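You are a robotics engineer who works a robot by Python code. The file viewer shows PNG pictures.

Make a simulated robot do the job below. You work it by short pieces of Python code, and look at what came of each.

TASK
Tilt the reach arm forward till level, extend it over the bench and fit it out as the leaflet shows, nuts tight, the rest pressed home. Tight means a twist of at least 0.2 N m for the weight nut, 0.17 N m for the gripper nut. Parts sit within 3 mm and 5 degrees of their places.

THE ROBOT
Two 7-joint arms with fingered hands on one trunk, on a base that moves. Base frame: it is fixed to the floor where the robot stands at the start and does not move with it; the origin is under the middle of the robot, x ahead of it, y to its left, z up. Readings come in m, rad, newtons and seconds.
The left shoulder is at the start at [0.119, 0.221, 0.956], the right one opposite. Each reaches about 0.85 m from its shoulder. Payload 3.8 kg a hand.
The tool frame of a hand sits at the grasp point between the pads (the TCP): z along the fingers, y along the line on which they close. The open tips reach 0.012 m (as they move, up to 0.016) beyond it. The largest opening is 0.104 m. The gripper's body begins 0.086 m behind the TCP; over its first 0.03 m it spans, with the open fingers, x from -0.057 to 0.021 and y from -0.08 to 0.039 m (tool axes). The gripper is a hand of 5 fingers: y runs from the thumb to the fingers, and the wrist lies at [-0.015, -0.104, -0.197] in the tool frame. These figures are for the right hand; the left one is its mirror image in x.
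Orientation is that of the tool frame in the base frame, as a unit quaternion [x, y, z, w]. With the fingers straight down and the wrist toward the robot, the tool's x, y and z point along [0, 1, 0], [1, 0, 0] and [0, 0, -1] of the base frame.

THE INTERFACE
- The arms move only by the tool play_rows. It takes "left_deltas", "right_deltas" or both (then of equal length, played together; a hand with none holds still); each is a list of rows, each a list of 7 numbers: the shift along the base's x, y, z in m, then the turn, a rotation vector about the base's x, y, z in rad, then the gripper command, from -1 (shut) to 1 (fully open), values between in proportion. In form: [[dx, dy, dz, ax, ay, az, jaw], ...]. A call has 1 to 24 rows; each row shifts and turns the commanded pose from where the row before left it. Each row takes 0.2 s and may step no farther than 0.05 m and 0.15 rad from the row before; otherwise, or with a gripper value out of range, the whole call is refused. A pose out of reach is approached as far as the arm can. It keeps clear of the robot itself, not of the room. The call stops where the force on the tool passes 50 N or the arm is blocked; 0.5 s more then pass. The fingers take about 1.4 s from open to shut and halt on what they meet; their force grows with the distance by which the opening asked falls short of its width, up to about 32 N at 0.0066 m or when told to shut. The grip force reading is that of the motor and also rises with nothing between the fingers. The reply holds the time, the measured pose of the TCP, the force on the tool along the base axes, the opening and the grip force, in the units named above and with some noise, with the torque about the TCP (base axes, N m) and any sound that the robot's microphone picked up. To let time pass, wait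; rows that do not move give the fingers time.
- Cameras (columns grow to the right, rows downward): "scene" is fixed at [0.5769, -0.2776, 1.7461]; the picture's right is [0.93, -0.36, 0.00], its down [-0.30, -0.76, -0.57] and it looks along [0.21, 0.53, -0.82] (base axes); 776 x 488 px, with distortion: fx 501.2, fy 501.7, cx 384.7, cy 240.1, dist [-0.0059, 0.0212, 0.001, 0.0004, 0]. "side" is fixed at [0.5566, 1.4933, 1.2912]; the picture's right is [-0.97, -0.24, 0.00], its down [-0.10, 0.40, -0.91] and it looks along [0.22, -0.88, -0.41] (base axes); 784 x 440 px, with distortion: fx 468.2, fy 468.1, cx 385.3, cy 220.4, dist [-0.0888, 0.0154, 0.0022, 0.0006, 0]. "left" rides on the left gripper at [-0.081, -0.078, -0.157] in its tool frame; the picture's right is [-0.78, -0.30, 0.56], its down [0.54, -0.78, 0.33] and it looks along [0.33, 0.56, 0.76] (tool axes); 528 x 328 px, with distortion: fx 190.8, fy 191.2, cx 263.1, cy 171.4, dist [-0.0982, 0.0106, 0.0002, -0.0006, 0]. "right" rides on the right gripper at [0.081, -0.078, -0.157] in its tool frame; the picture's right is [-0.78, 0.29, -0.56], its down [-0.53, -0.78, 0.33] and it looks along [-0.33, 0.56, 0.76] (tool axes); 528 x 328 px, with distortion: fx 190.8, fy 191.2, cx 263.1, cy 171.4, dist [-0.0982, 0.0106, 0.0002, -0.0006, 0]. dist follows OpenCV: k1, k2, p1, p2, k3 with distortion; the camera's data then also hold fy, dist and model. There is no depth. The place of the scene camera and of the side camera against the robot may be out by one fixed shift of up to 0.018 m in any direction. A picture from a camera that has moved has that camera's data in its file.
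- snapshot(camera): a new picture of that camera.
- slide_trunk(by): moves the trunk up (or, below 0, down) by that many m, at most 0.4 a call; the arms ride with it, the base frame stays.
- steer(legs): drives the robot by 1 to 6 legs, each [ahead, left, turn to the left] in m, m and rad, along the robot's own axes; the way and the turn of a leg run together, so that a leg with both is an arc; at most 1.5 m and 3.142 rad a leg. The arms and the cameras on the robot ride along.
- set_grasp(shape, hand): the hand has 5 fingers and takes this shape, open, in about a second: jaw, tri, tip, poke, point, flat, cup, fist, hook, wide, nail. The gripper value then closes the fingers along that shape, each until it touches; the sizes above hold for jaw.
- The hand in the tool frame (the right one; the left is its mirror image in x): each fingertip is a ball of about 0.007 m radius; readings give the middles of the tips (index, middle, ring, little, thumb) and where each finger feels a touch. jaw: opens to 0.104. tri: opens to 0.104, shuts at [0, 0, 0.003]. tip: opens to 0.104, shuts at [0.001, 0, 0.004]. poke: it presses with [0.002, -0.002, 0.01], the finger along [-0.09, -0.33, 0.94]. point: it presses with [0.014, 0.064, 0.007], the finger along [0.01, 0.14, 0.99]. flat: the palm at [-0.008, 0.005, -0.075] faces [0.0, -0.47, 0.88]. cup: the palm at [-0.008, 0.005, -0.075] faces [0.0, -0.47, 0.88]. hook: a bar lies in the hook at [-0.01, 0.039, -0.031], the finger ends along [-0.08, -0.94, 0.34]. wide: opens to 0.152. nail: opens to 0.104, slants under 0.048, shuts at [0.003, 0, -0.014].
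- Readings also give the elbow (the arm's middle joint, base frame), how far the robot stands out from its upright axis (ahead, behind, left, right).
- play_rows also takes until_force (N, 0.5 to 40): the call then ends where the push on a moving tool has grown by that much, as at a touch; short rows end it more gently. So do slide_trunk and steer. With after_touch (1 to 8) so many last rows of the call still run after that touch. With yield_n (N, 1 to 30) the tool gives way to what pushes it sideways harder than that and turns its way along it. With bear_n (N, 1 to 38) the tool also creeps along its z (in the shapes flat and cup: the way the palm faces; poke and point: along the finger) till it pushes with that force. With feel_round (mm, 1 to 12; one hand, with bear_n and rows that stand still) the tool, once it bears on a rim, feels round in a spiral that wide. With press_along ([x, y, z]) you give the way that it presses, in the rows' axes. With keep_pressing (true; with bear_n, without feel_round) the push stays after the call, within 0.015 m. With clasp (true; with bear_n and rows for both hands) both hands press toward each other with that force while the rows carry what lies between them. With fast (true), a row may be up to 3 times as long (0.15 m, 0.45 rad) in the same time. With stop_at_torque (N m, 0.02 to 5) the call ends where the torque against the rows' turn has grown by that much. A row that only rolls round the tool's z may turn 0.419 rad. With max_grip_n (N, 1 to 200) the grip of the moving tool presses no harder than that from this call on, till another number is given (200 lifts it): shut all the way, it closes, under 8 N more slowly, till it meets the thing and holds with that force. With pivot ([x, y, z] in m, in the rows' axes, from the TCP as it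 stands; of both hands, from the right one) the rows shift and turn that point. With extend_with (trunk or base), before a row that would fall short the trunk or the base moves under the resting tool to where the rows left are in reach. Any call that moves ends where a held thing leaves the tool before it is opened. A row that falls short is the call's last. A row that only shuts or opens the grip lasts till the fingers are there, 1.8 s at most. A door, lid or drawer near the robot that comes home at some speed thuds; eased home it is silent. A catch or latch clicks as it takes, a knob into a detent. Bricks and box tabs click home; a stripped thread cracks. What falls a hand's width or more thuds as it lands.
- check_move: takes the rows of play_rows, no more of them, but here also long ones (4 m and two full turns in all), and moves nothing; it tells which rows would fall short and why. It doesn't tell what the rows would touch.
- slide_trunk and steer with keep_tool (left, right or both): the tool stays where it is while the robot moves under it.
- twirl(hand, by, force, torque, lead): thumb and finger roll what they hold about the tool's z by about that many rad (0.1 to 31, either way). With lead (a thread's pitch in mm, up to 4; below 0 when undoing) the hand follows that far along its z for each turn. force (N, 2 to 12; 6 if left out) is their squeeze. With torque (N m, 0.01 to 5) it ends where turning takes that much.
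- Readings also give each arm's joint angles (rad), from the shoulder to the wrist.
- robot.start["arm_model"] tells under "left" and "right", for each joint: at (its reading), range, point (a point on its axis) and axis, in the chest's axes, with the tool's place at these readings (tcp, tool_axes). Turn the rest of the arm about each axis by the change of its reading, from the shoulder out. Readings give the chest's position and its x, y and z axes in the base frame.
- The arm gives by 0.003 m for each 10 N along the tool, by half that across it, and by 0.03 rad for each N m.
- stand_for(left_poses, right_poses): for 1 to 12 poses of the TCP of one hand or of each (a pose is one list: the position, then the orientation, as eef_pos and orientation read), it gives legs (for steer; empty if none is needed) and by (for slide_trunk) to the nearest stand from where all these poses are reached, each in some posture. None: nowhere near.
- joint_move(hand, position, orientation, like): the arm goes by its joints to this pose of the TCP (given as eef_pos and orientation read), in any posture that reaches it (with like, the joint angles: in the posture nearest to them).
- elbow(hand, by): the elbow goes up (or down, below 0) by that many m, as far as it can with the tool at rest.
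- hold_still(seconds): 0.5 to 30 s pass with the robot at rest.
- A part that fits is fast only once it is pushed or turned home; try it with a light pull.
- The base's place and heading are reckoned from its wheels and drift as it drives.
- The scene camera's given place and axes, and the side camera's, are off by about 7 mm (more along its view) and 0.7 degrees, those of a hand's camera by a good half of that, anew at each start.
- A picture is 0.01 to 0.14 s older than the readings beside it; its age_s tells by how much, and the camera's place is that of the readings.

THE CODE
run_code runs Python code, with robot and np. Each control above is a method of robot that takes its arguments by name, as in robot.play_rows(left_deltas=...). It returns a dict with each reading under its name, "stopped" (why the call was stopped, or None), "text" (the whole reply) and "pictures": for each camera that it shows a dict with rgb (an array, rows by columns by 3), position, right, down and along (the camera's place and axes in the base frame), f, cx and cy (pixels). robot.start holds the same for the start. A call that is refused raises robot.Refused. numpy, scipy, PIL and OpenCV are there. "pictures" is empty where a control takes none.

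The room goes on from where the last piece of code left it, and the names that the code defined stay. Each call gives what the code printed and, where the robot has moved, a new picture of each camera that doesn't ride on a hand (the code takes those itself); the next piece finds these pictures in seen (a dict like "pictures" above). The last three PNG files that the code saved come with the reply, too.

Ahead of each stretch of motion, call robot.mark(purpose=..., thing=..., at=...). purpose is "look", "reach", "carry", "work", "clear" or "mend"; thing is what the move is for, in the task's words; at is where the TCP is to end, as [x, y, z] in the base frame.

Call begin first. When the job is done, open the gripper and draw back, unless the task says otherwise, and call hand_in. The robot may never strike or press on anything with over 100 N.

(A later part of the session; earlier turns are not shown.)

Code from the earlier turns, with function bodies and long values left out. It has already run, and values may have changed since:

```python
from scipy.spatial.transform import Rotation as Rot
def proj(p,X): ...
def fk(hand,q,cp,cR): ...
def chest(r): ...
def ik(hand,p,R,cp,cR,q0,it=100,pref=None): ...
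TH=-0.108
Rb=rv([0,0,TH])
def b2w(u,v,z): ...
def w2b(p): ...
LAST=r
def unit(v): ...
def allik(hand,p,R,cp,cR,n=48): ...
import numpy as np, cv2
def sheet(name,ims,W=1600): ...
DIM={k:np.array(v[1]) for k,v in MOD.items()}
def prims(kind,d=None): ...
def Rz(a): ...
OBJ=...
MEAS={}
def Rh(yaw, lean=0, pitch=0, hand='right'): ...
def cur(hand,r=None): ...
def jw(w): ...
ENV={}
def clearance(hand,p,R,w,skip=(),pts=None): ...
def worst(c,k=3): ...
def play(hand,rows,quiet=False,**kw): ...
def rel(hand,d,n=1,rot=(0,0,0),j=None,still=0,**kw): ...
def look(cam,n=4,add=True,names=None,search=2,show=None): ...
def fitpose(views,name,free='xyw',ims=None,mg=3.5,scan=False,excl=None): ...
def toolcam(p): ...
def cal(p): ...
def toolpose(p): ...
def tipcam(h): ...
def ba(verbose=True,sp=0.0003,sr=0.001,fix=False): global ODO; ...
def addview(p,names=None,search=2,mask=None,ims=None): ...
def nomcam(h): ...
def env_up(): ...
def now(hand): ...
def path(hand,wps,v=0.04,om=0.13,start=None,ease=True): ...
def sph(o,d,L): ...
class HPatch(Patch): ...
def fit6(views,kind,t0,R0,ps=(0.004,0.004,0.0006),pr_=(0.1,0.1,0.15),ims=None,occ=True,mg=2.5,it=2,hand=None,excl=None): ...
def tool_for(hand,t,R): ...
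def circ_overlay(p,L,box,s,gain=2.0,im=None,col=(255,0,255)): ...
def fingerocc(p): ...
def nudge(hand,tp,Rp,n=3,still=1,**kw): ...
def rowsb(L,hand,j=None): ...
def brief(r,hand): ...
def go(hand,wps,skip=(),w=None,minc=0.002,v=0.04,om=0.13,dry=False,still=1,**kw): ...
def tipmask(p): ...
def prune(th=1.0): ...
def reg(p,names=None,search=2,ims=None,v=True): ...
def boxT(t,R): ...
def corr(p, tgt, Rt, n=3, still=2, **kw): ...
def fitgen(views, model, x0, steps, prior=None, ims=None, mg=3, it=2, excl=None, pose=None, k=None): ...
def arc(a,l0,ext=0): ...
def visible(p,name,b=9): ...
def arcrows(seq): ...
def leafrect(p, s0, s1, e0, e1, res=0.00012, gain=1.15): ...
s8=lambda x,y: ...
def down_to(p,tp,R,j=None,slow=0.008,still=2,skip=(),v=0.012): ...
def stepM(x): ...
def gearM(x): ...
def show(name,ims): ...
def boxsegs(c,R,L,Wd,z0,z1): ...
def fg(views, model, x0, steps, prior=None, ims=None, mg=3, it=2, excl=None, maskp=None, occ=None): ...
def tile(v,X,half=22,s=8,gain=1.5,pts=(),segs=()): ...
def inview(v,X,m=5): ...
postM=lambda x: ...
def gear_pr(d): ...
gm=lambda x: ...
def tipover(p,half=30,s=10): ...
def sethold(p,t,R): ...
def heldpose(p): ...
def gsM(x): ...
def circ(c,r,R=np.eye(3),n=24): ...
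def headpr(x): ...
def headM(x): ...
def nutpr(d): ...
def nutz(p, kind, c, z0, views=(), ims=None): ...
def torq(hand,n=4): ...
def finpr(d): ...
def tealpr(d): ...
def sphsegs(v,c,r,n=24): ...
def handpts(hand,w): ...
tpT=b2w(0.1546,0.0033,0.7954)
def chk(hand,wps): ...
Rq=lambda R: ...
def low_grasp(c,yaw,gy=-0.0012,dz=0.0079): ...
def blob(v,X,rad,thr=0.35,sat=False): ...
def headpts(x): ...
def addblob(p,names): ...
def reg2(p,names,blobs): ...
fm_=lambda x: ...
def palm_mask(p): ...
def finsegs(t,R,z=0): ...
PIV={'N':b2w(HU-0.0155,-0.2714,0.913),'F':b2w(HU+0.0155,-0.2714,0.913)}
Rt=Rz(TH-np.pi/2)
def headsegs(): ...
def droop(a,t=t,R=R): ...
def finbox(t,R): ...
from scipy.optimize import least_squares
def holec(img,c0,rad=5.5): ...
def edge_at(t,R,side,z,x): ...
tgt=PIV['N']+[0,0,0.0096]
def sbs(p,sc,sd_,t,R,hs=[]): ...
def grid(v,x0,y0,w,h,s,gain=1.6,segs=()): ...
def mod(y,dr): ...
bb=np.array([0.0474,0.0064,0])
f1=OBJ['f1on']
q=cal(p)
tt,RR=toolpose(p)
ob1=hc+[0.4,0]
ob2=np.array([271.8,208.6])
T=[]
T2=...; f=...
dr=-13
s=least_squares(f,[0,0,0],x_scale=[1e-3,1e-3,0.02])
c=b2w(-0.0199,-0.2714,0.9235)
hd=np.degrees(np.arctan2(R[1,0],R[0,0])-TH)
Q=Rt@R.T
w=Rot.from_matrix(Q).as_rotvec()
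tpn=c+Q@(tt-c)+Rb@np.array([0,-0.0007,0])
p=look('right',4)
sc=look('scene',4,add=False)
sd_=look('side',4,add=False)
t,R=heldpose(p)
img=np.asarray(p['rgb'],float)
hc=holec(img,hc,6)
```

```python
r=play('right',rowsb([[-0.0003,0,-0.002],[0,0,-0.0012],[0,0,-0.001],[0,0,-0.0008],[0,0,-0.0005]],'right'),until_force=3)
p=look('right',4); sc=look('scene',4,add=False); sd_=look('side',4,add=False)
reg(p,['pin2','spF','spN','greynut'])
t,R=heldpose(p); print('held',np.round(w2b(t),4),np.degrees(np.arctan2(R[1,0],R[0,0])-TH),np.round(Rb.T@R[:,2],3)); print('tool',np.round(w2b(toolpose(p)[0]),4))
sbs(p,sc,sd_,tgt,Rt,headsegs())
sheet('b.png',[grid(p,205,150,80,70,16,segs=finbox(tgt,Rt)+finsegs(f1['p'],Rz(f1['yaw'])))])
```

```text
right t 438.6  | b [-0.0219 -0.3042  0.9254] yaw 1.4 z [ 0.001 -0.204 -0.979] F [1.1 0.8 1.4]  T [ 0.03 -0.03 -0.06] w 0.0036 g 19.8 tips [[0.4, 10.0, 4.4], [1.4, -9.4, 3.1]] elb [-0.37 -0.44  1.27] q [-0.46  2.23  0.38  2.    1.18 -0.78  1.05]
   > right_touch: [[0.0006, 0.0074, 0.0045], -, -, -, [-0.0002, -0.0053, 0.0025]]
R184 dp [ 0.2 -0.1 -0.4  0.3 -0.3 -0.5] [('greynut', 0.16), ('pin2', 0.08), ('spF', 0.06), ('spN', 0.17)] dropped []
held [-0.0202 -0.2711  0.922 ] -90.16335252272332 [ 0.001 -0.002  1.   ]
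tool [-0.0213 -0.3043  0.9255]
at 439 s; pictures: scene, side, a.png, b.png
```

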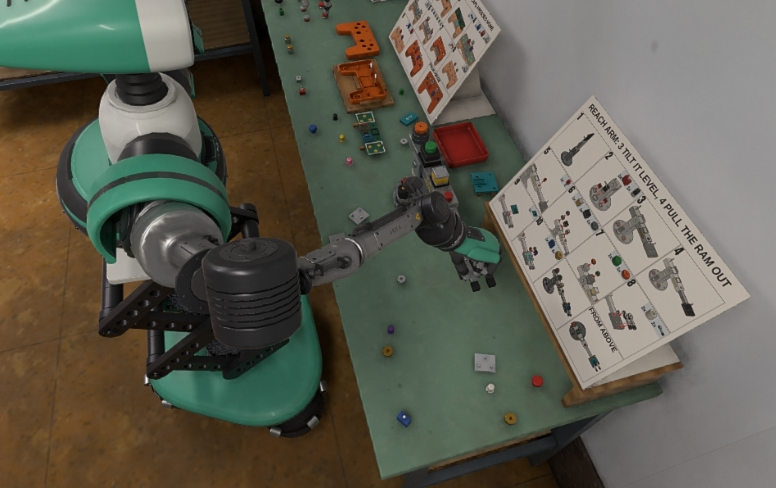

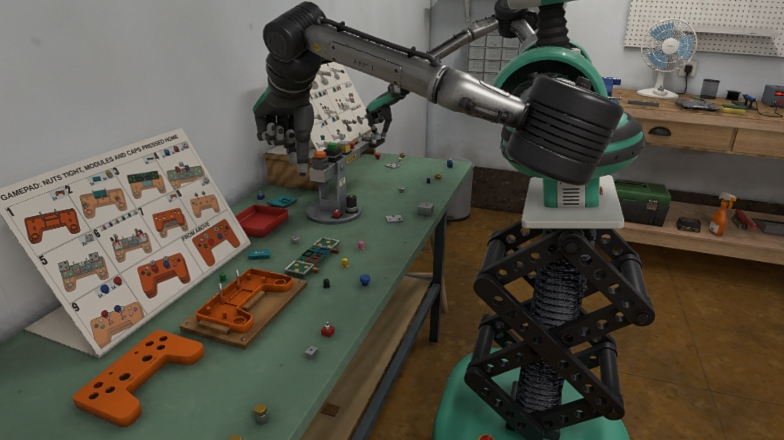

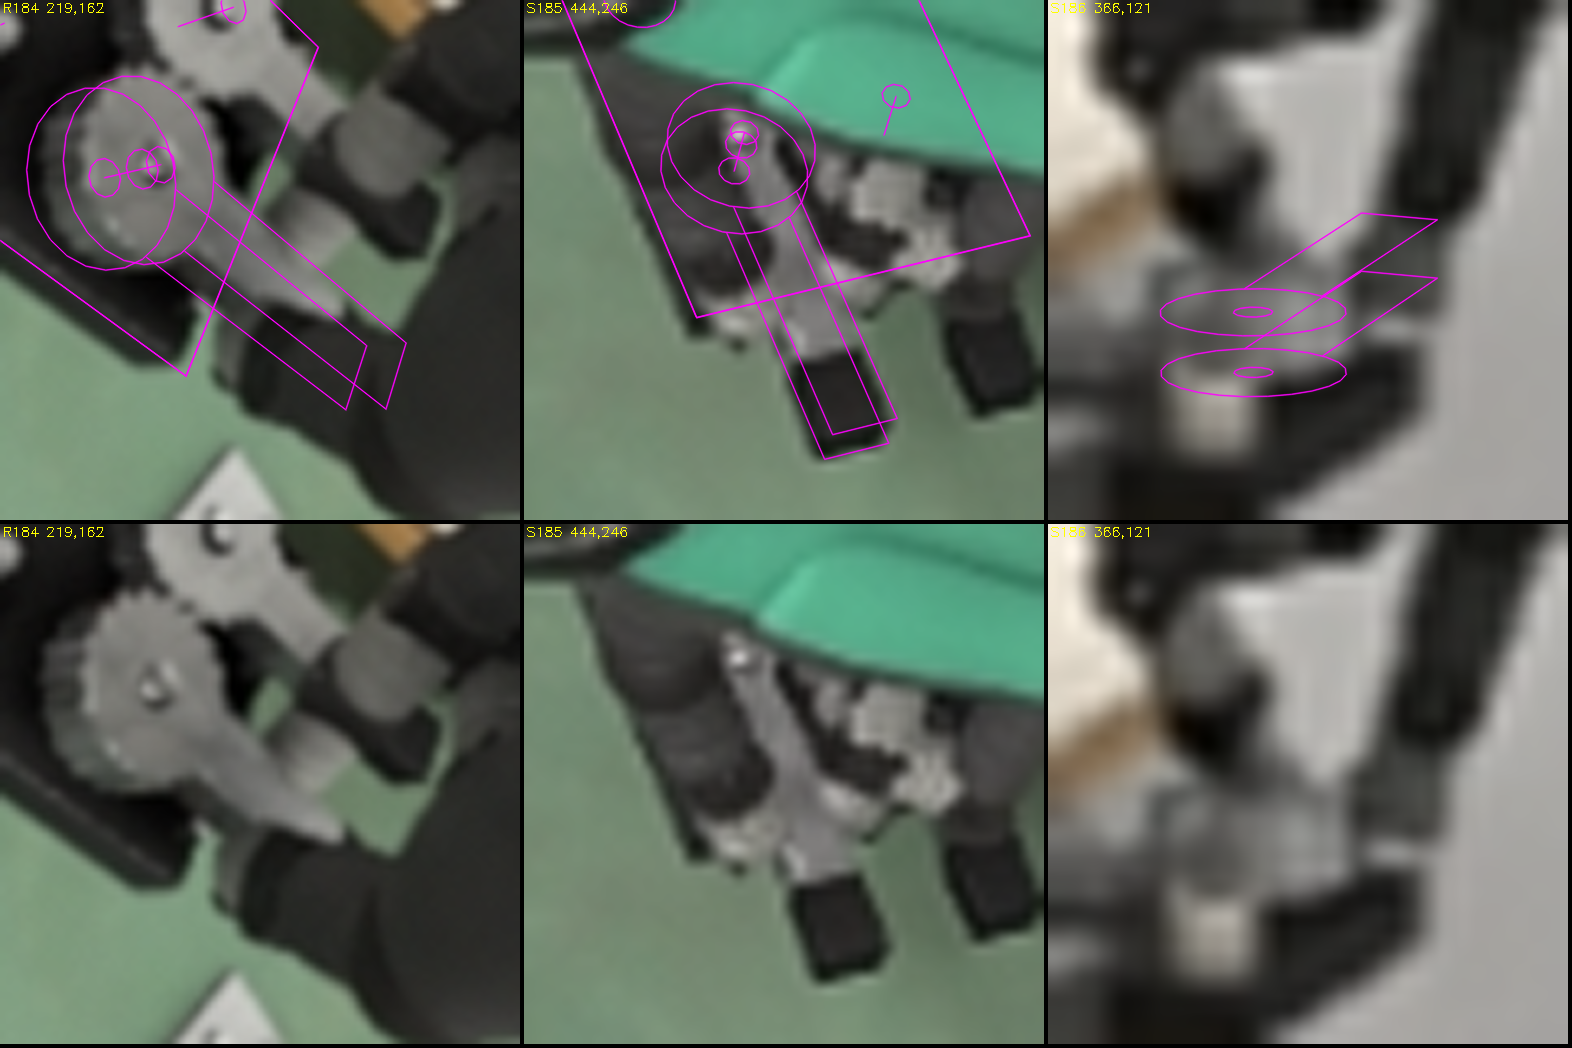

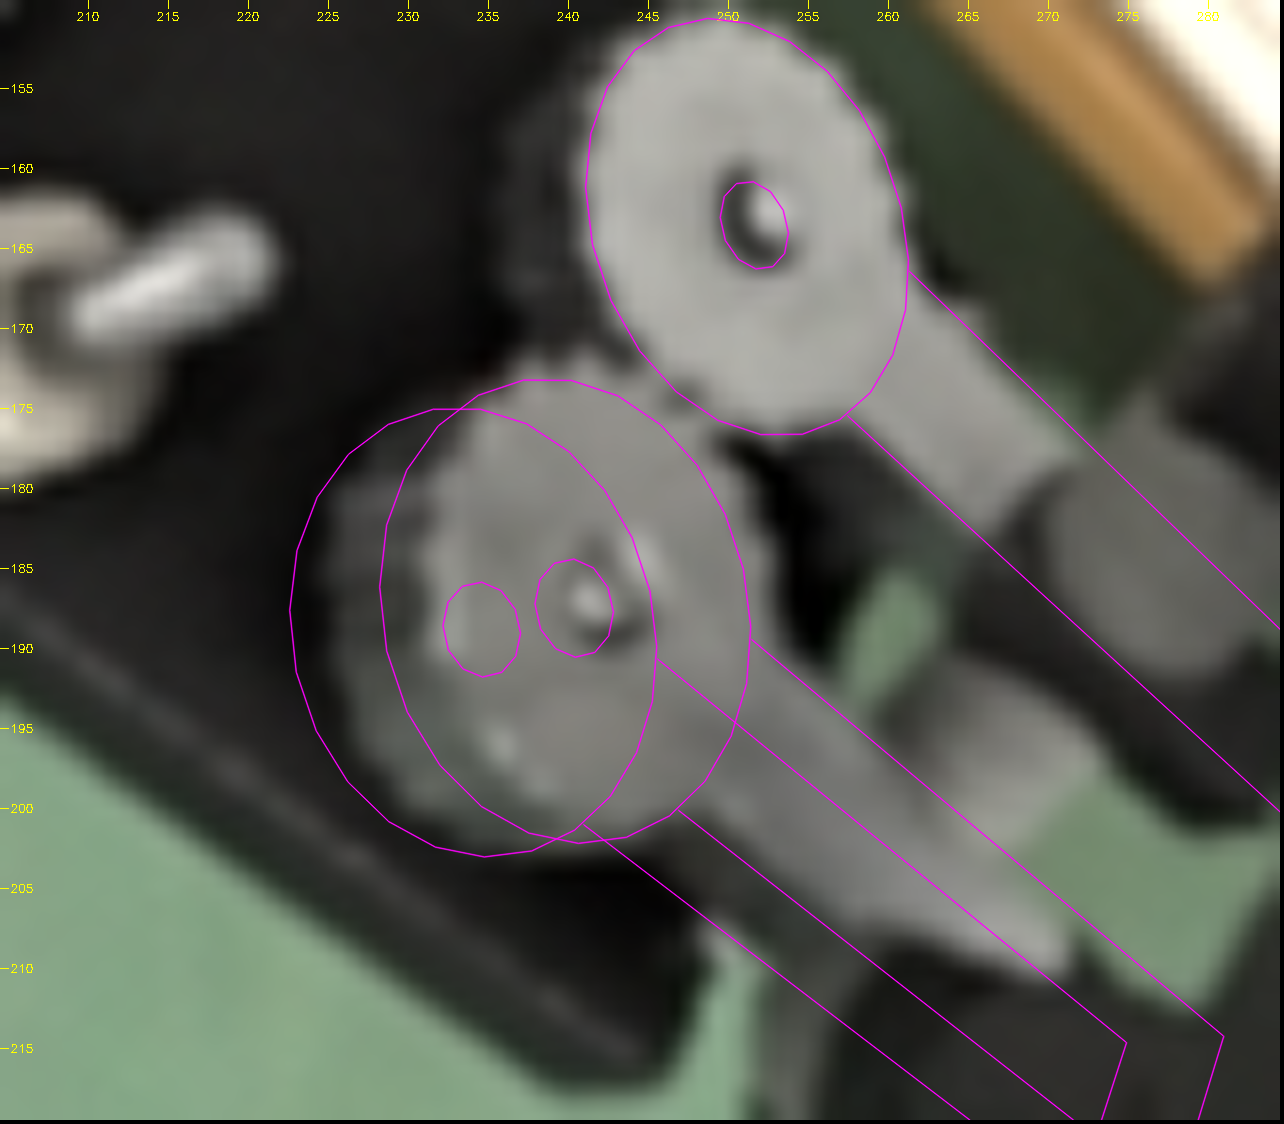

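```python
robot.mark(purpose='clear',thing='second gear finger',at=[float(x) for x in toolpose(p)[0]+[0,0,0.03]])
r=play('right',rowsb([[0,0,0]]*4,'right',jw(0.015)))
p=look('right',4); sc=look('scene',4,add=False); sd_=look('side',4,add=False)
reg(p,['pin2','spF','spN','greynut'])
sbs(p,sc,sd_,tgt,Rt,headsegs())
sheet('b.png',[grid(p,205,150,80,70,16,segs=finbox(tgt,Rt)+finsegs(f1['p'],Rz(f1['yaw'])))])
```

```text
right t 440.5  | b [-0.0217 -0.3053  0.923 ] yaw 1.4 z [ 0.001 -0.204 -0.979] F [ 0.2  0.4 -0.8] Fm [0.  0.3 0.6] T [ 0.01 -0.02 -0.04] w 0.0148 g 0.0 tips [[-0.4, 14.3, 4.5], [-0.3, -16.0, 2.8]] elb [-0.37 -0.44  1.27] q [-0.46  2.22  0.37  2.    1.18 -0.78  1.05]
R187 dp [-0.5 -0.5  1.  -0.   0.1 -0.4] [('greynut', 0.06), ('pin2', 0.07), ('spF', 0.14), ('spN', 0.1)] dropped []
at 441 s; pictures: scene, side, a.png, b.png
```

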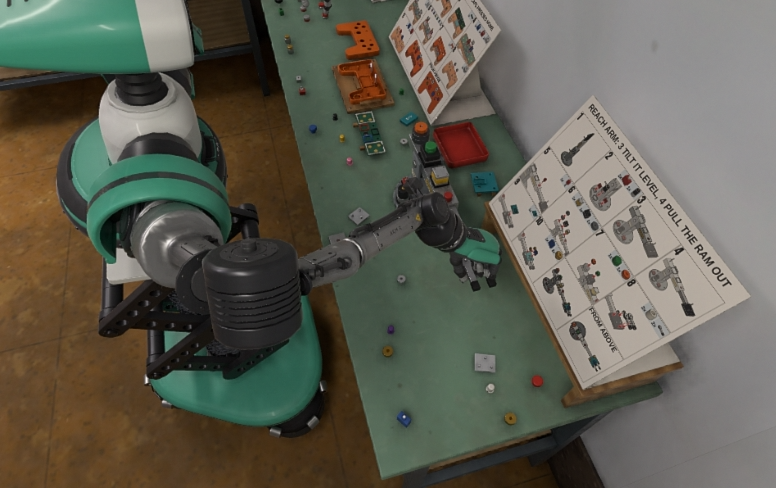

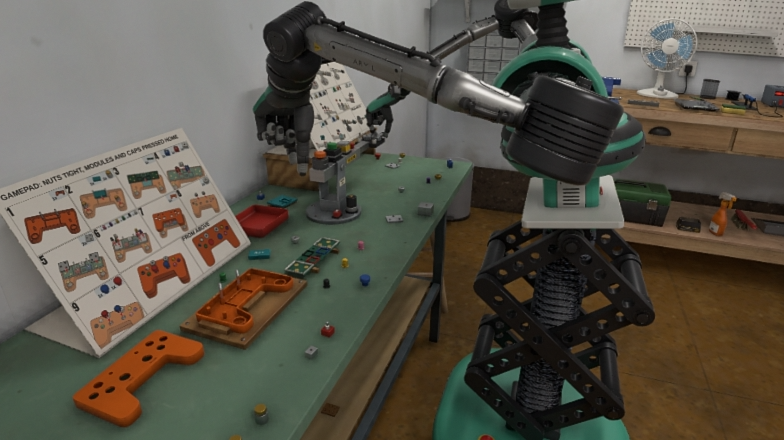

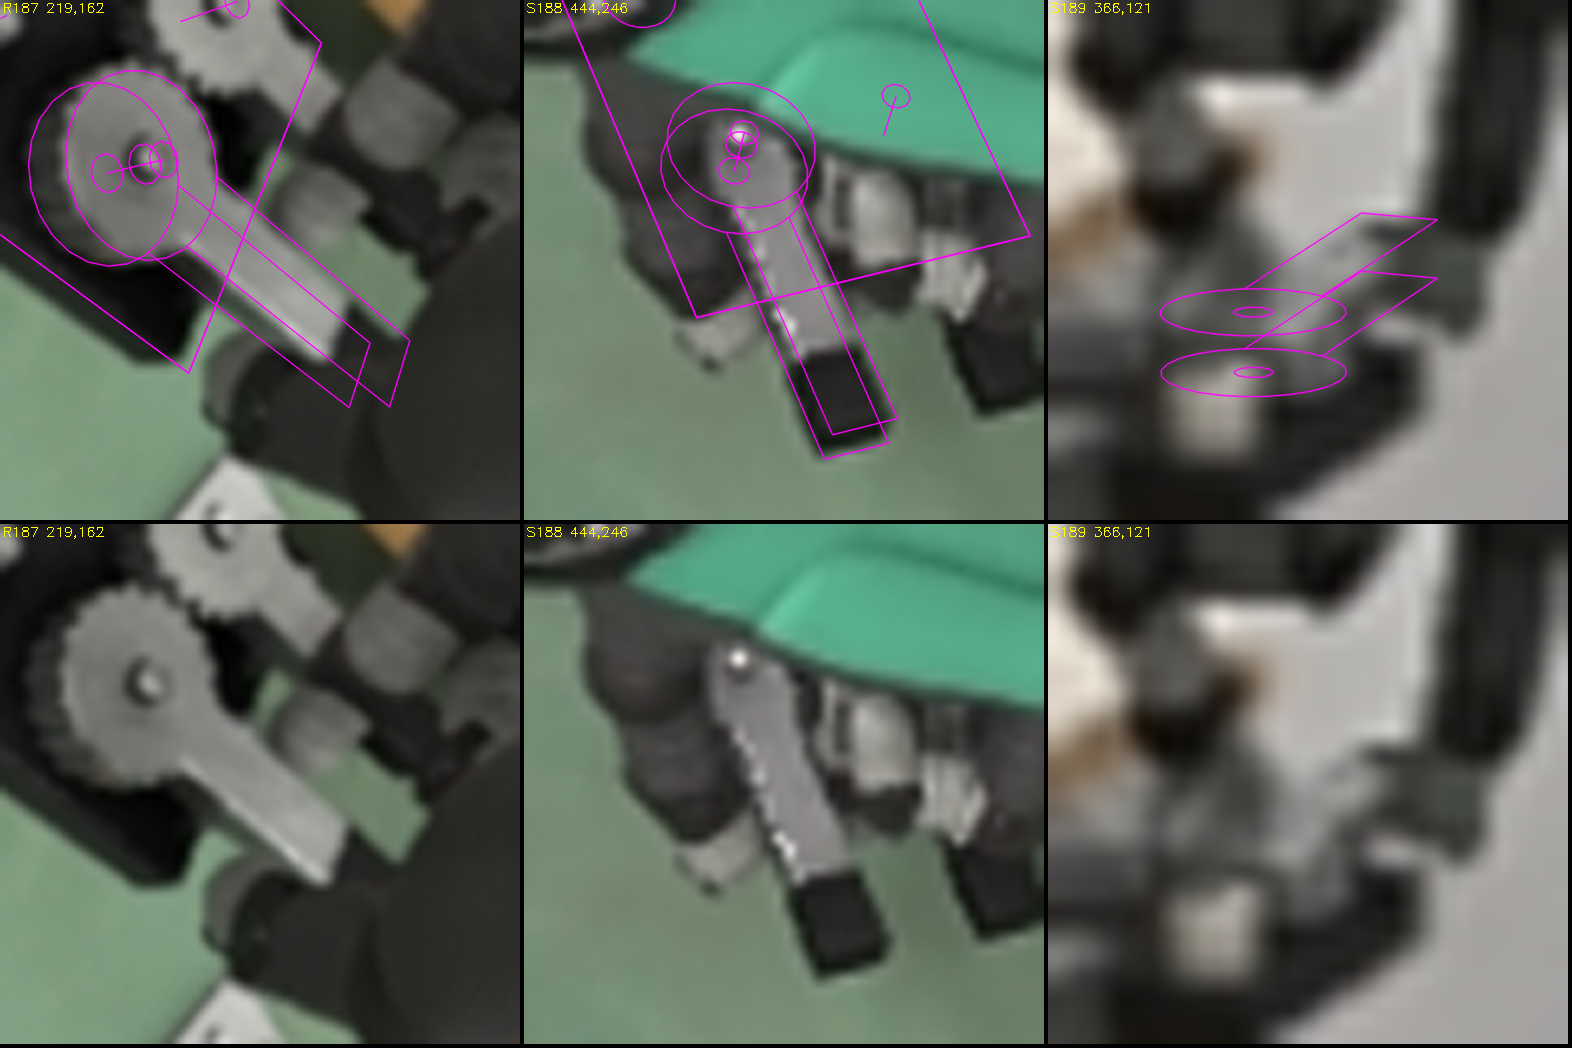

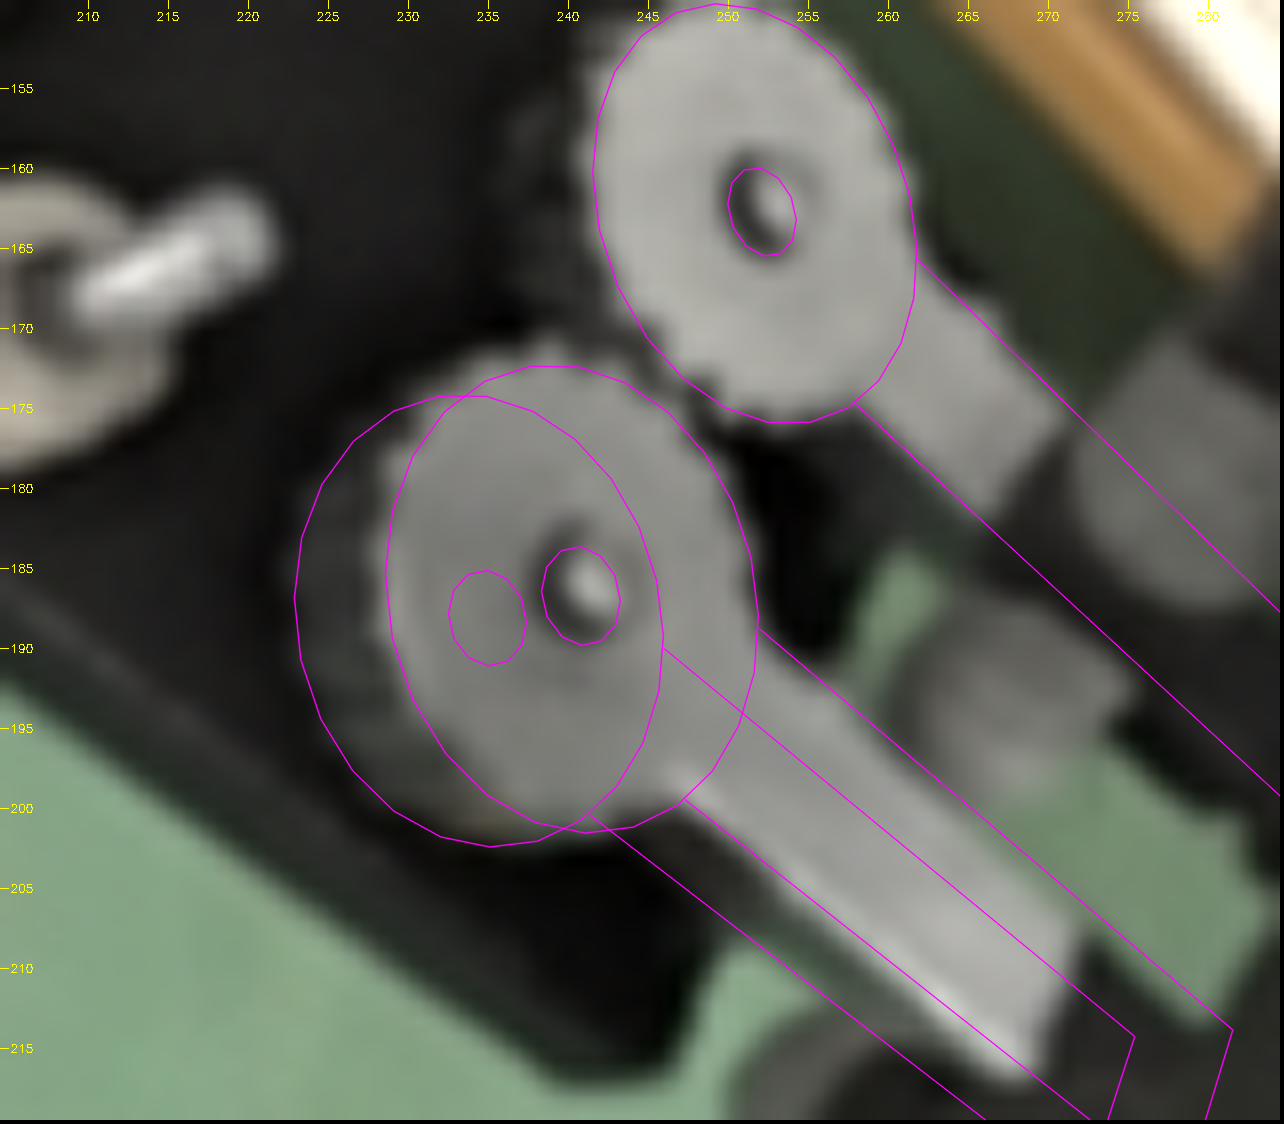

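```python
OBJ['f2on']={'kind':'finger','p':PIV['N']+[0,0,0.0096],'yaw':TH-np.pi/2,'flat':True,'nomeas':True}
ENV['f2arm']=(-0.0263,-0.0135,-0.335,-0.28,0.91,0.9228)
ENV['f2g']=(-0.0199-0.0135,-0.0199+0.0135,-0.2714-0.008,-0.2714+0.008,0.91,0.9228)
ENV['f2g2']=(-0.0199-0.008,-0.0199+0.008,-0.2714-0.0135,-0.2714+0.0135,0.91,0.9228)
te=OBJ['teal']; print(w2b(te['p']),np.degrees(te['yaw']-TH),te.keys(),DIM['teal']); print(prims('teal'))
print(w2b(tpT))
yawT=np.degrees(te['yaw']-TH)-180; RT=Rh(yawT)
for dz in (0,0.03,0.1): print(dz,worst(clearance('right',tpT+[0,0,dz],RT,0.075),6))
print(worst(clearance('right',b2w(0.09,-0.15,0.95),RT,0.075),6))
t0,R0_=cur('right')
W=[(t0+[0,0,0.012],R0_,jw(0.015),0.008),(t0+[0,0,0.04],Rh(0,0,0),jw(0.025),0.02),(b2w(0.02,-0.19,1.0),Rh(-5),jw(0.06)),(b2w(0.10,-0.04,0.98),RT,jw(0.076)),(tpT+[0,0,0.10],RT,jw(0.076)),(tpT+[0,0,0.035],RT,jw(0.076),0.02)]
rows=go('right',W,dry=True,skip=('f2arm','f1arm')); print(len(rows))
```

```text
[0.1518 0.0007 0.7963] 169.45386074567432 dict_keys(['kind', 'p', 'yaw', 'flat', 'sd']) [ 0.0572  0.0615  0.004  -0.0206  0.0235  0.0153  0.0144  0.0116  0.0241  0.0123  0.0028  0.003 ]
[('box', 0, 0, 0, np.float64(0.05718057573329531), np.float64(0.06146980742246751), np.float64(-0.004), 0), ('box', 2, np.float64(-0.0013709487744520705), 0, 0.0018, np.float64(0.015914587988679018), 0, np.float64(0.002827605448062214), 1), ('box', 2, np.float64(0.024513449760933975), 0, 0.0018, np.float64(0.015914587988679018), 0, np.float64(0.002827605448062214), 1), ('box', 2, np.float64(0.011571250493240953), np.float64(-0.007057293994339508), np.float64(0.024084398535386048), 0.0018, 0, np.float64(0.002827605448062214), 1), ('box', 2, np.float64(0.011571250493240953), np.float64(0.007057293994339508), np.float64(0.024084398535386048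), 0.0018, 0, np.float64(0.002827605448062214), 1), ('disc', 1, np.float64(-0.020642172937421266), np.float64(-0.023519860944205374), np.float64(0.003), 0), ('disc', 1, np.float64(-0.020642172937421266), np.float64(0.023519860944205374), np.float64(0.003), 0), ('disc', 3, np.float64(0.01532393143742038), np.float64(-0.014437872007141824), np.float64(0.0033), 0), ('disc', 3, np.float64(0.01532393143742038), np.float64(0.014437872007141824), np.float64(0.0033), 0)]
[0.1546 0.0033 0.7954]
0 [('bench', 4.1), ('green2', 8.4), ('step', 11.0), ('tower', 26.2), ('orange2', 26.4), ('w2on', 28.6)]
0.03 [('green2', 28.5), ('bench', 34.1), ('step', 35.4), ('tray', 40.6), ('tower', 43.8), ('orange2', 44.0)]
0.1 [('tower', 73.4), ('leaf', 74.7), ('green2', 77.4), ('boom', 80.7), ('rims', 81.3), ('step', 81.8)]
[('leaf', -6.7), ('boom', 28.4), ('pinhead', 35.8), ('ram', 38.1), ('pin2', 38.2), ('rims', 55.6)]
rows 19 clear [('gN0', 2.5), ('headp', 2.9), ('gF0', 3.7), ('gN1', 3.9)] ik [0.52, 0.55, 0.66, 0.76, 0.64, 0.4, 0.36, 0.36]
check: right hand would fall short: row 11, 12, 13, 14, 15, 16, 18 (row 11: joint 1, 2 at its end (1 is at the shoulder); short by 0.033 m and 0.017 rad; another posture of the arm reaches the last pose; with extend_with the robot looks for a place from which the rows are in reach)
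right fingertips at the last pose, as now bent (base frame): [[1.136, 0.389, 0.828], [1.116, 0.385, 0.883], [1.106, 0.371, 0.89], [1.103, 0.36, 0.895], [1.106, 0.398, 0.829]]
20
at 441 s; pictures: scene, side
```

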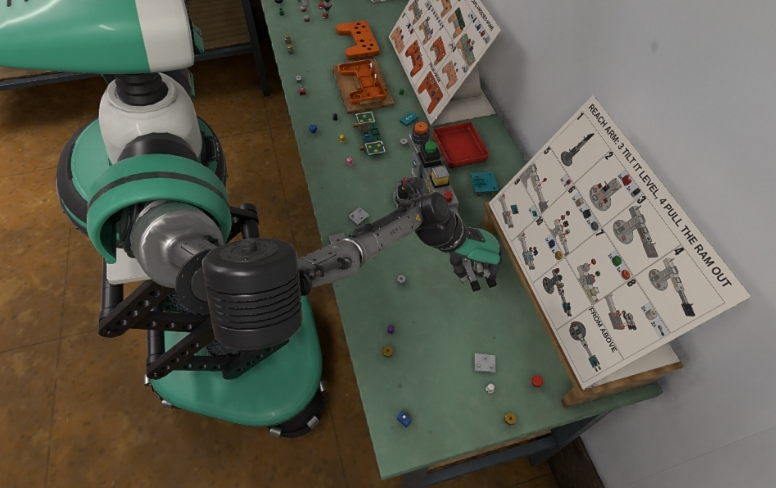

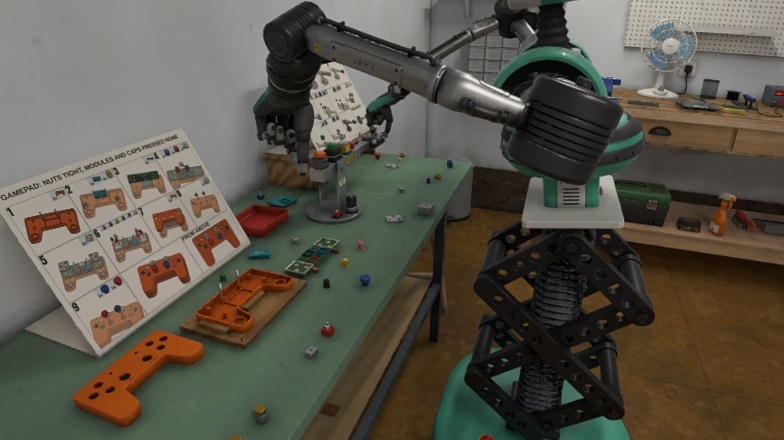

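```python
cp,cR=chest(LAST); print(np.round(w2b(cp),3), LAST['trunk travel left (down, up)'])
def boxd(P,b):
    lo=np.array([b[0],b[2],b[4]]); hi=np.array([b[1],b[3],b[5]]); return np.linalg.norm(np.maximum(np.maximum(lo-P,P-hi),0),axis=-1)
BOOMB=[(-0.014,0.008,-0.016,0.006,0.9,0.967),(-0.019,0.012,0.046,0.076,0.9,0.968),ENV['gear'],ENV['step'],ENV['boom']]
def fam(hand,pos,R,step=1):
    o=allik(hand,pos,R,cp,cR); L=[]
    for mg,q,e in o:
        t,T,pts,ax=fk(hand,q,cp,cR); wr=w2b(pts[5]); el=w2b(pts[3]); S=np.array([wr+(el-wr)*k for k in np.linspace(0,1,30)])
        c=min(boxd(S,b).min() for b in BOOMB)
        L.append((np.sign(q[5]),round(mg,2),np.round(el,2).tolist(),round(c*1e3),np.round(q,2).tolist()))
    for l in L[::step]: print('  ',l)
print('right teal'); fam('right',tpT,RT)
print('left teal lengthwise'); fam('left',tpT,Rh(yawT,hand='left'),2)
print('left teal width'); fam('left',tpT,Rh(yawT-90,hand='left'),2)
```

```text
[-0.549  0.005  1.139] [-0.213, 0.244]
right teal
   (np.float64(-1.0), np.float64(0.04), [-0.23, -0.13, 1.1], 39, [1.7, -0.22, -2.52, 0.48, 1.83, -0.74, 1.09])
   (np.float64(1.0), np.float64(0.04), [-0.23, -0.13, 1.1], 39, [1.7, -0.22, -2.52, 0.48, -1.31, 0.74, -2.05])
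   (np.float64(-1.0), np.float64(0.16), [-0.23, -0.14, 1.1], 39, [1.68, -0.2, -2.4, 0.48, 1.7, -0.77, 1.1])
   (np.float64(1.0), np.float64(0.16), [-0.23, -0.14, 1.1], 39, [1.68, -0.2, -2.4, 0.48, -1.44, 0.77, -2.05])
   (np.float64(-1.0), np.float64(0.23), [-0.23, -0.14, 1.09], 38, [1.66, -0.17, -2.28, 0.48, 1.57, -0.8, 1.1])
   (np.float64(1.0), np.float64(0.23), [-0.23, -0.14, 1.09], 38, [1.66, -0.17, -2.28, 0.48, -1.57, 0.8, -2.04])
   (np.float64(-1.0), np.float64(0.25), [-0.23, -0.14, 1.09], 38, [1.63, -0.15, -2.16, 0.48, 1.44, -0.83, 1.1])
   (np.float64(1.0), np.float64(0.25), [-0.23, -0.14, 1.09], 38, [1.63, -0.15, -2.16, 0.48, -1.7, 0.83, -2.05])
   (np.float64(-1.0), np.float64(0.27), [-0.23, -0.15, 1.08], 37, [1.6, -0.14, -2.04, 0.48, 1.32, -0.86, 1.09])
   (np.float64(1.0), np.float64(0.27), [-0.23, -0.15, 1.08], 37, [1.6, -0.14, -2.04, 0.48, -1.82, 0.86, -2.05])
   (np.float64(-1.0), np.float64(0.28), [-0.23, -0.15, 1.08], 37, [1.57, -0.12, -1.91, 0.48, 1.2, -0.89, 1.08])
   (np.float64(1.0), np.float64(0.28), [-0.23, -0.15, 1.08], 37, [1.57, -0.12, -1.91, 0.48, -1.94, 0.89, -2.06])
   (np.float64(-1.0), np.float64(0.29), [-0.23, -0.15, 1.07], 36, [1.54, -0.11, -1.79, 0.48, 1.08, -0.92, 1.06])
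   (np.float64(1.0), np.float64(0.29), [-0.23, -0.15, 1.07], 36, [1.54, -0.11, -1.79, 0.48, -2.06, 0.92, -2.08])
   (np.float64(-1.0), np.float64(0.29), [-0.23, -0.15, 1.07], 36, [1.51, -0.11, -1.67, 0.48, 0.97, -0.94, 1.04])
   (np.float64(1.0), np.float64(0.29), [-0.23, -0.15, 1.07], 36, [1.51, -0.11, -1.67, 0.48, -2.17, 0.94, -2.1])
   (np.float64(-1.0), np.float64(0.29), [-0.23, -0.15, 1.06], 35, [1.47, -0.11, -1.54, 0.48, 0.85, -0.96, 1.02])
   (np.float64(1.0), np.float64(0.29), [-0.23, -0.15, 1.06], 35, [1.47, -0.11, -1.54, 0.48, -2.29, 0.96, -2.12])
   (np.float64(-1.0), np.float64(0.29), [-0.23, -0.15, 1.06], 35, [1.44, -0.11, -1.42, 0.48, 0.74, -0.99, 1.0])
   (np.float64(1.0), np.float64(0.29), [-0.23, -0.15, 1.06], 34, [1.44, -0.11, -1.42, 0.48, -2.4, 0.99, -2.15])
   (np.float64(-1.0), np.float64(0.28), [-0.23, -0.15, 1.05], 34, [1.41, -0.12, -1.3, 0.48, 0.63, -1.0, 0.97])
   (np.float64(1.0), np.float64(0.28), [-0.23, -0.15, 1.05], 34, [1.41, -0.12, -1.3, 0.48, -2.52, 1.0, -2.17])
   (np.float64(-1.0), np.float64(0.27), [-0.24, -0.15, 1.05], 33, [1.38, -0.13, -1.17, 0.48, 0.51, -1.02, 0.94])
   (np.float64(1.0), np.float64(0.24), [-0.24, -0.15, 1.05], 33, [1.38, -0.13, -1.17, 0.48, -2.63, 1.02, -2.2])
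   (np.float64(-1.0), np.float64(0.26), [-0.24, -0.15, 1.04], 32, [1.35, -0.14, -1.05, 0.48, 0.4, -1.03, 0.91])
   (np.float64(1.0), np.float64(0.12), [-0.24, -0.15, 1.04], 32, [1.35, -0.14, -1.05, 0.48, -2.74, 1.03, -2.23])
   (np.float64(-1.0), np.float64(0.24), [-0.24, -0.14, 1.04], 32, [1.32, -0.16, -0.93, 0.48, 0.29, -1.04, 0.88])
   (np.float64(1.0), np.float64(0.01), [-0.24, -0.14, 1.04], 32, [1.32, -0.16, -0.93, 0.48, -2.85, 1.04, -2.27])
   (np.float64(-1.0), np.float64(0.22), [-0.24, -0.14, 1.03], 31, [1.29, -0.18, -0.81, 0.48, 0.18, -1.05, 0.84])
   (np.float64(-1.0), np.float64(0.2), [-0.25, -0.14, 1.03], 31, [1.27, -0.21, -0.68, 0.48, 0.07, -1.05, 0.81])
   (np.float64(-1.0), np.float64(0.17), [-0.25, -0.13, 1.03], 30, [1.25, -0.23, -0.56, 0.48, -0.04, -1.05, 0.78])
   (np.float64(-1.0), np.float64(0.14), [-0.25, -0.13, 1.02], 30, [1.23, -0.26, -0.44, 0.48, -0.15, -1.05, 0.74])
   (np.float64(-1.0), np.float64(0.11), [-0.25, -0.12, 1.02], 30, [1.22, -0.29, -0.32, 0.48, -0.26, -1.05, 0.71])
   (np.float64(-1.0), np.float64(0.08), [-0.25, -0.12, 1.02], 30, [1.21, -0.32, -0.19, 0.48, -0.37, -1.04, 0.68])
   (np.float64(1.0), np.float64(0.08), [-0.25, -0.12, 1.02], 30, [1.21, -0.32, -0.19, 0.48, 2.77, 1.04, -2.47])
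   (np.float64(-1.0), np.float64(0.04), [-0.26, -0.11, 1.02], 30, [1.21, -0.36, -0.07, 0.48, -0.49, -1.02, 0.64])
   (np.float64(1.0), np.float64(0.04), [-0.26, -0.11, 1.02], 30, [1.21, -0.36, -0.07, 0.48, 2.66, 1.02, -2.5])
   (np.float64(-1.0), np.float64(0.01), [-0.26, -0.1, 1.02], 30, [1.21, -0.39, 0.06, 0.48, -0.6, -1.01, 0.62])
   (np.float64(1.0), np.float64(0.01), [-0.26, -0.1, 1.02], 30, [1.21, -0.39, 0.06, 0.48, 2.54, 1.01, -2.53])
left teal lengthwise
   (np.float64(-1.0), np.float64(0.01), [-0.26, 0.12, 1.02], 28, [1.19, -0.4, 0.2, 0.54, -0.41, -0.93, 0.05])
   (np.float64(-1.0), np.float64(0.08), [-0.26, 0.13, 1.01], 28, [1.18, -0.32, -0.05, 0.54, -0.2, -0.95, 0.13])
   (np.float64(-1.0), np.float64(0.15), [-0.25, 0.15, 1.02], 28, [1.19, -0.25, -0.3, 0.54, 0.01, -0.96, 0.21])
   (np.float64(-1.0), np.float64(0.22), [-0.25, 0.16, 1.02], 28, [1.22, -0.18, -0.54, 0.54, 0.21, -0.95, 0.29])
   (np.float64(1.0), np.float64(0.04), [-0.25, 0.17, 1.02], 29, [1.25, -0.15, -0.66, 0.54, -2.83, 0.94, -2.81])
   (np.float64(1.0), np.float64(0.14), [-0.24, 0.17, 1.03], 29, [1.27, -0.12, -0.79, 0.54, -2.72, 0.93, -2.77])
   (np.float64(1.0), np.float64(0.25), [-0.24, 0.18, 1.03], 30, [1.3, -0.1, -0.91, 0.54, -2.62, 0.91, -2.74])
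   (np.float64(1.0), np.float64(0.3), [-0.24, 0.18, 1.04], 31, [1.33, -0.08, -1.03, 0.54, -2.51, 0.9, -2.7])
   (np.float64(1.0), np.float64(0.34), [-0.24, 0.18, 1.04], 31, [1.36, -0.06, -1.15, 0.54, -2.41, 0.88, -2.67])
   (np.float64(1.0), np.float64(0.35), [-0.23, 0.19, 1.05], 32, [1.4, -0.05, -1.28, 0.54, -2.3, 0.85, -2.64])
   (np.float64(1.0), np.float64(0.36), [-0.23, 0.19, 1.05], 33, [1.43, -0.04, -1.4, 0.54, -2.19, 0.83, -2.61])
   (np.float64(1.0), np.float64(0.37), [-0.23, 0.19, 1.06], 34, [1.47, -0.04, -1.53, 0.54, -2.08, 0.8, -2.58])
   (np.float64(1.0), np.float64(0.36), [-0.23, 0.19, 1.07], 35, [1.51, -0.04, -1.65, 0.54, -1.97, 0.77, -2.56])
   (np.float64(1.0), np.float64(0.36), [-0.23, 0.19, 1.07], 36, [1.54, -0.04, -1.77, 0.54, -1.85, 0.74, -2.55])
   (np.float64(1.0), np.float64(0.35), [-0.23, 0.19, 1.08], 36, [1.58, -0.05, -1.9, 0.54, -1.74, 0.71, -2.54])
   (np.float64(1.0), np.float64(0.34), [-0.22, 0.18, 1.09], 37, [1.61, -0.07, -2.02, 0.54, -1.61, 0.67, -2.53])
   (np.float64(1.0), np.float64(0.32), [-0.22, 0.18, 1.09], 38, [1.65, -0.08, -2.15, 0.54, -1.49, 0.64, -2.53])
   (np.float64(1.0), np.float64(0.3), [-0.22, 0.18, 1.1], 38, [1.68, -0.11, -2.27, 0.54, -1.35, 0.61, -2.54])
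   (np.float64(1.0), np.float64(0.18), [-0.22, 0.17, 1.1], 39, [1.7, -0.13, -2.39, 0.54, -1.21, 0.58, -2.56])
   (np.float64(1.0), np.float64(0.05), [-0.23, 0.17, 1.11], 39, [1.73, -0.16, -2.51, 0.54, -1.06, 0.55, -2.58])
left teal width
at 441 s; pictures: none, as the robot has not moved
```

```python
for k in [k for k in MEAS if k[1] in('teal','servo','finger2')]: del MEAS[k]
te['p']=b2w(0.1546,0.0033,0.7935); te['nomeas']=True; OBJ['servo']['nomeas']=True
up=(t0+[0,0,0.045],Rh(0))
for name,mid in (('A',[(b2w(-0.03,-0.18,1.02),Rh(-30)),(b2w(0.05,0,1.02),Rh(-10))]),('B',[(b2w(-0.03,-0.18,1.02),Rh(30)),(b2w(0.05,-0.02,1.02),Rh(10))]),('C',[(b2w(0.03,-0.2,1.0),Rh(-10)),(b2w(0.1,-0.08,0.99),Rh(-10))]),('D',[(b2w(-0.03,-0.2,1.06),Rh(-10)),(b2w(0.04,-0.05,1.06),Rh(-10))])):
    print(name,chk('right',[up]+mid+[(b2w(0.15,0,0.93),RT),(tpT,RT)])[:260])
print('at lift'); fam('right',up[0],up[1],3)
```

```text
A right hand would fall short: row 3, 4, 5 (row 3: joint 1, 2 at its end (1 is at the shoulder); short by 0.095 m and 0.175 rad; another posture of the arm reaches the last pose; with extend_with the robot looks for a place from which the rows are in reach)
righ
B right hand would fall short: row 3, 4, 5 (row 3: joint 1, 2 at its end (1 is at the shoulder); short by 0.028 m and 0.052 rad; another posture of the arm reaches the last pose; with extend_with the robot looks for a place from which the rows are in reach)
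righ
C right hand would fall short: row 3, 4, 5 (row 3: joint 1, 2 at its end (1 is at the shoulder); short by 0.04 m and 0.0 rad; another posture of the arm reaches the last pose; with extend_with the robot looks for a place from which the rows are in reach)
right f
D right hand would fall short: row 3, 4, 5 (row 3: joint 2 at its end (1 is at the shoulder); short by 0.034 m and 0.0 rad; another posture of the arm reaches the last pose; with extend_with the robot looks for a place from which the rows are in reach)
right fin
at lift
   (np.float64(-1.0), np.float64(0.02), [-0.32, -0.12, 1.34], 317, [2.65, -0.38, 2.54, 1.96, -1.51, -0.67, -1.46])
   (np.float64(1.0), np.float64(0.01), [-0.39, -0.38, 1.35], 317, [-0.2, 2.55, 0.0, 1.96, -1.28, 0.33, -2.39])
   (np.float64(-1.0), np.float64(0.24), [-0.4, -0.42, 1.31], 317, [-0.23, 2.33, 0.15, 1.96, 1.62, -0.53, 0.84])
   (np.float64(1.0), np.float64(0.35), [-0.41, -0.44, 1.29], 317, [-0.26, 2.21, 0.24, 1.96, -1.6, 0.63, -2.3])
   (np.float64(-1.0), np.float64(0.56), [-0.41, -0.47, 1.23], 317, [-0.42, 2.0, 0.51, 1.96, 1.4, -0.83, 0.81])
   (np.float64(1.0), np.float64(0.17), [-0.41, -0.48, 1.2], 317, [2.54, 1.23, -2.4, 1.96, -1.8, 0.94, -2.36])
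   (np.float64(-1.0), np.float64(0.52), [-0.41, -0.49, 1.17], 317, [2.24, 1.3, -2.04, 1.96, 1.27, -1.03, 0.75])
   (np.float64(1.0), np.float64(0.25), [-0.41, -0.49, 1.17], 317, [-0.91, 1.84, 1.1, 1.96, -1.87, 1.03, -2.39])
   (np.float64(-1.0), np.float64(0.56), [-0.4, -0.49, 1.11], 317, [1.36, 1.3, -1.07, 1.96, 1.14, -1.23, 0.67])
   (np.float64(1.0), np.float64(0.49), [-0.4, -0.48, 1.08], 317, [1.07, 1.23, -0.72, 1.96, -2.06, 1.32, -2.52])
   (np.float64(-1.0), np.float64(0.52), [-0.39, -0.46, 1.02], 317, [0.8, 1.03, -0.35, 1.96, 0.93, -1.49, 0.51])
   (np.float64(1.0), np.float64(0.31), [-0.38, -0.44, 1.0], 317, [0.74, 0.92, -0.23, 1.96, -2.29, 1.57, -2.69])
   (np.float64(-1.0), np.float64(0.29), [-0.37, -0.4, 0.95], 315, [0.69, 0.7, -0.07, 1.96, 0.68, -1.72, 0.3])
   (np.float64(1.0), np.float64(0.08), [-0.36, -0.37, 0.94], 310, [0.68, 0.58, 0.0, 1.96, -2.56, 1.78, -2.92])
   (np.float64(-1.0), np.float64(0.1), [-0.33, -0.29, 0.91], 284, [0.72, 0.24, 0.18, 1.96, 0.26, -1.9, -0.07])
   (np.float64(-1.0), np.float64(0.08), [-0.31, -0.2, 0.92], 254, [0.81, -0.09, 0.37, 1.96, -0.09, -1.93, -0.4])
   (np.float64(1.0), np.float64(0.05), [-0.29, -0.14, 0.94], 241, [0.91, -0.29, 0.52, 1.96, 2.81, 1.89, 2.53])
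at 441 s; pictures: scene, side
```

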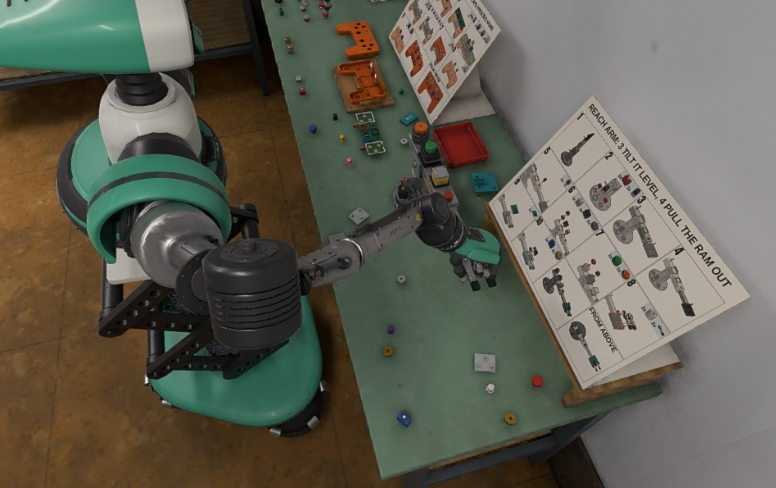

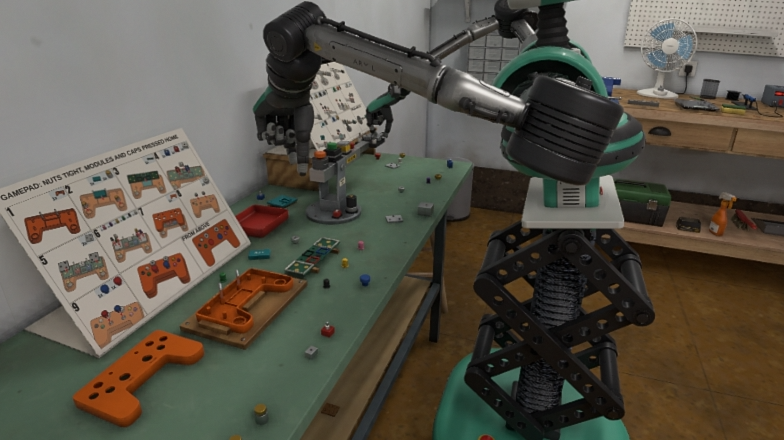

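```python
qn=np.array(LAST['right_joint angles']); print(np.round(qn,2))
def simj(qa,qb,w=0.03,n=25):
    out=[]
    for s in np.linspace(0,1,n):
        q=qa+(qb-qa)*s; t,T,pts,ax=fk('right',q,cp,cR); c=worst(clearance('right',t,T,w),1)[0]
        out.append((np.round(w2b(t),3),c,np.round(w2b(pts[3]),2),np.degrees(np.arccos(-T[2,2]))))
    return out
for st in (b2w(-0.03,-0.30,0.98),b2w(-0.05,-0.28,1.01)):
    qa,e=ik('right',st,Rh(0),cp,cR,qn); print('start',np.round(w2b(st),3),np.round(qa,2),e)
    for en in (b2w(0.06,-0.03,1.03),b2w(0.12,0.0,0.97),b2w(0.0,-0.12,1.04)):
        sols=[x for x in allik('right',en,RT,cp,cR) if x[1][5]<0 and x[0]>0.25 and x[1][1]<1.5 and x[1][2]<0]
        res=[]
        for mg,q,el in sols:
            o=simj(qa,q,n=13); P=np.array([x[0] for x in o]); a,b=P[0],P[-1]; d=np.linalg.norm(np.cross(P-a,unit(b-a)),axis=1).max()
            res.append((min(x[1][1] for x in o),round(d,3),round(mg,2),np.round(q,2).tolist(),round(max(x[3] for x in o))))
        res.sort(key=lambda x:x[1]); print(' end',np.round(w2b(en),3)); [print('    ',x) for x in res[:3]]
```

```text
[-0.46  2.22  0.37  2.    1.18 -0.78  1.05]
start [-0.03 -0.3   0.98] [-0.27  2.09  0.36  1.99  1.48 -0.77  0.84] 2.022662589230257e-06
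 end [ 0.06 -0.03  1.03]
     (-14.9, np.float64(0.084), np.float64(0.44), [2.33, 0.27, -2.13, 1.42, 1.57, -1.11, 1.33], 48)
     (-11.7, np.float64(0.084), np.float64(0.56), [2.25, 0.32, -2.01, 1.42, 1.47, -1.19, 1.32], 45)
     (-11.1, np.float64(0.085), np.float64(0.68), [2.16, 0.35, -1.88, 1.42, 1.37, -1.27, 1.31], 42)
 end [ 0.12 -0.    0.97]
     (-29.6, np.float64(0.155), np.float64(0.4), [2.12, 0.06, -2.17, 1.04, 1.59, -1.02, 1.22], 51)
     (-27.7, np.float64(0.156), np.float64(0.5), [2.06, 0.1, -2.05, 1.04, 1.47, -1.08, 1.22], 48)
     (-29.1, np.float64(0.157), np.float64(0.28), [2.17, 0.02, -2.28, 1.04, 1.71, -0.96, 1.21], 55)
 end [-0.   -0.12  1.04]
     (7.7, np.float64(0.036), np.float64(0.3), [1.63, 0.69, -1.15, 1.82, 0.96, -1.71, 1.15], 19)
     (9.7, np.float64(0.037), np.float64(0.56), [2.05, 0.75, -1.66, 1.82, 1.22, -1.45, 1.28], 28)
     (12.9, np.float64(0.037), np.float64(0.47), [1.91, 0.75, -1.49, 1.82, 1.14, -1.54, 1.25], 25)
start [-0.05 -0.28  1.01] [-0.17  2.08  0.37  2.07  1.51 -0.86  0.87] 2.730321629274909e-06
 end [ 0.06 -0.03  1.03]
     (-3.3, np.float64(0.08), np.float64(0.44), [2.33, 0.27, -2.13, 1.42, 1.57, -1.11, 1.33], 48)
     (-3.9, np.float64(0.084), np.float64(0.56), [2.25, 0.32, -2.01, 1.42, 1.47, -1.19, 1.32], 45)
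     (-3.0, np.float64(0.088), np.float64(0.68), [2.16, 0.35, -1.88, 1.42, 1.37, -1.27, 1.31], 42)
 end [ 0.12 -0.    0.97]
     (-24.1, np.float64(0.145), np.float64(0.28), [2.17, 0.02, -2.28, 1.04, 1.71, -0.96, 1.21], 55)
     (-21.9, np.float64(0.148), np.float64(0.4), [2.12, 0.06, -2.17, 1.04, 1.59, -1.02, 1.22], 52)
     (-24.3, np.float64(0.152), np.float64(0.5), [2.06, 0.1, -2.05, 1.04, 1.47, -1.08, 1.22], 49)
 end [-0.   -0.12  1.04]
     (28.5, np.float64(0.042), np.float64(0.57), [2.33, 0.69, -1.99, 1.82, 1.38, -1.26, 1.34], 35)
     (29.9, np.float64(0.042), np.float64(0.65), [2.2, 0.73, -1.83, 1.82, 1.3, -1.35, 1.31], 31)
     (25.4, np.float64(0.043), np.float64(0.56), [2.05, 0.75, -1.66, 1.82, 1.22, -1.45, 1.28], 28)
at 441 s; pictures: none, as the robot has not moved
```

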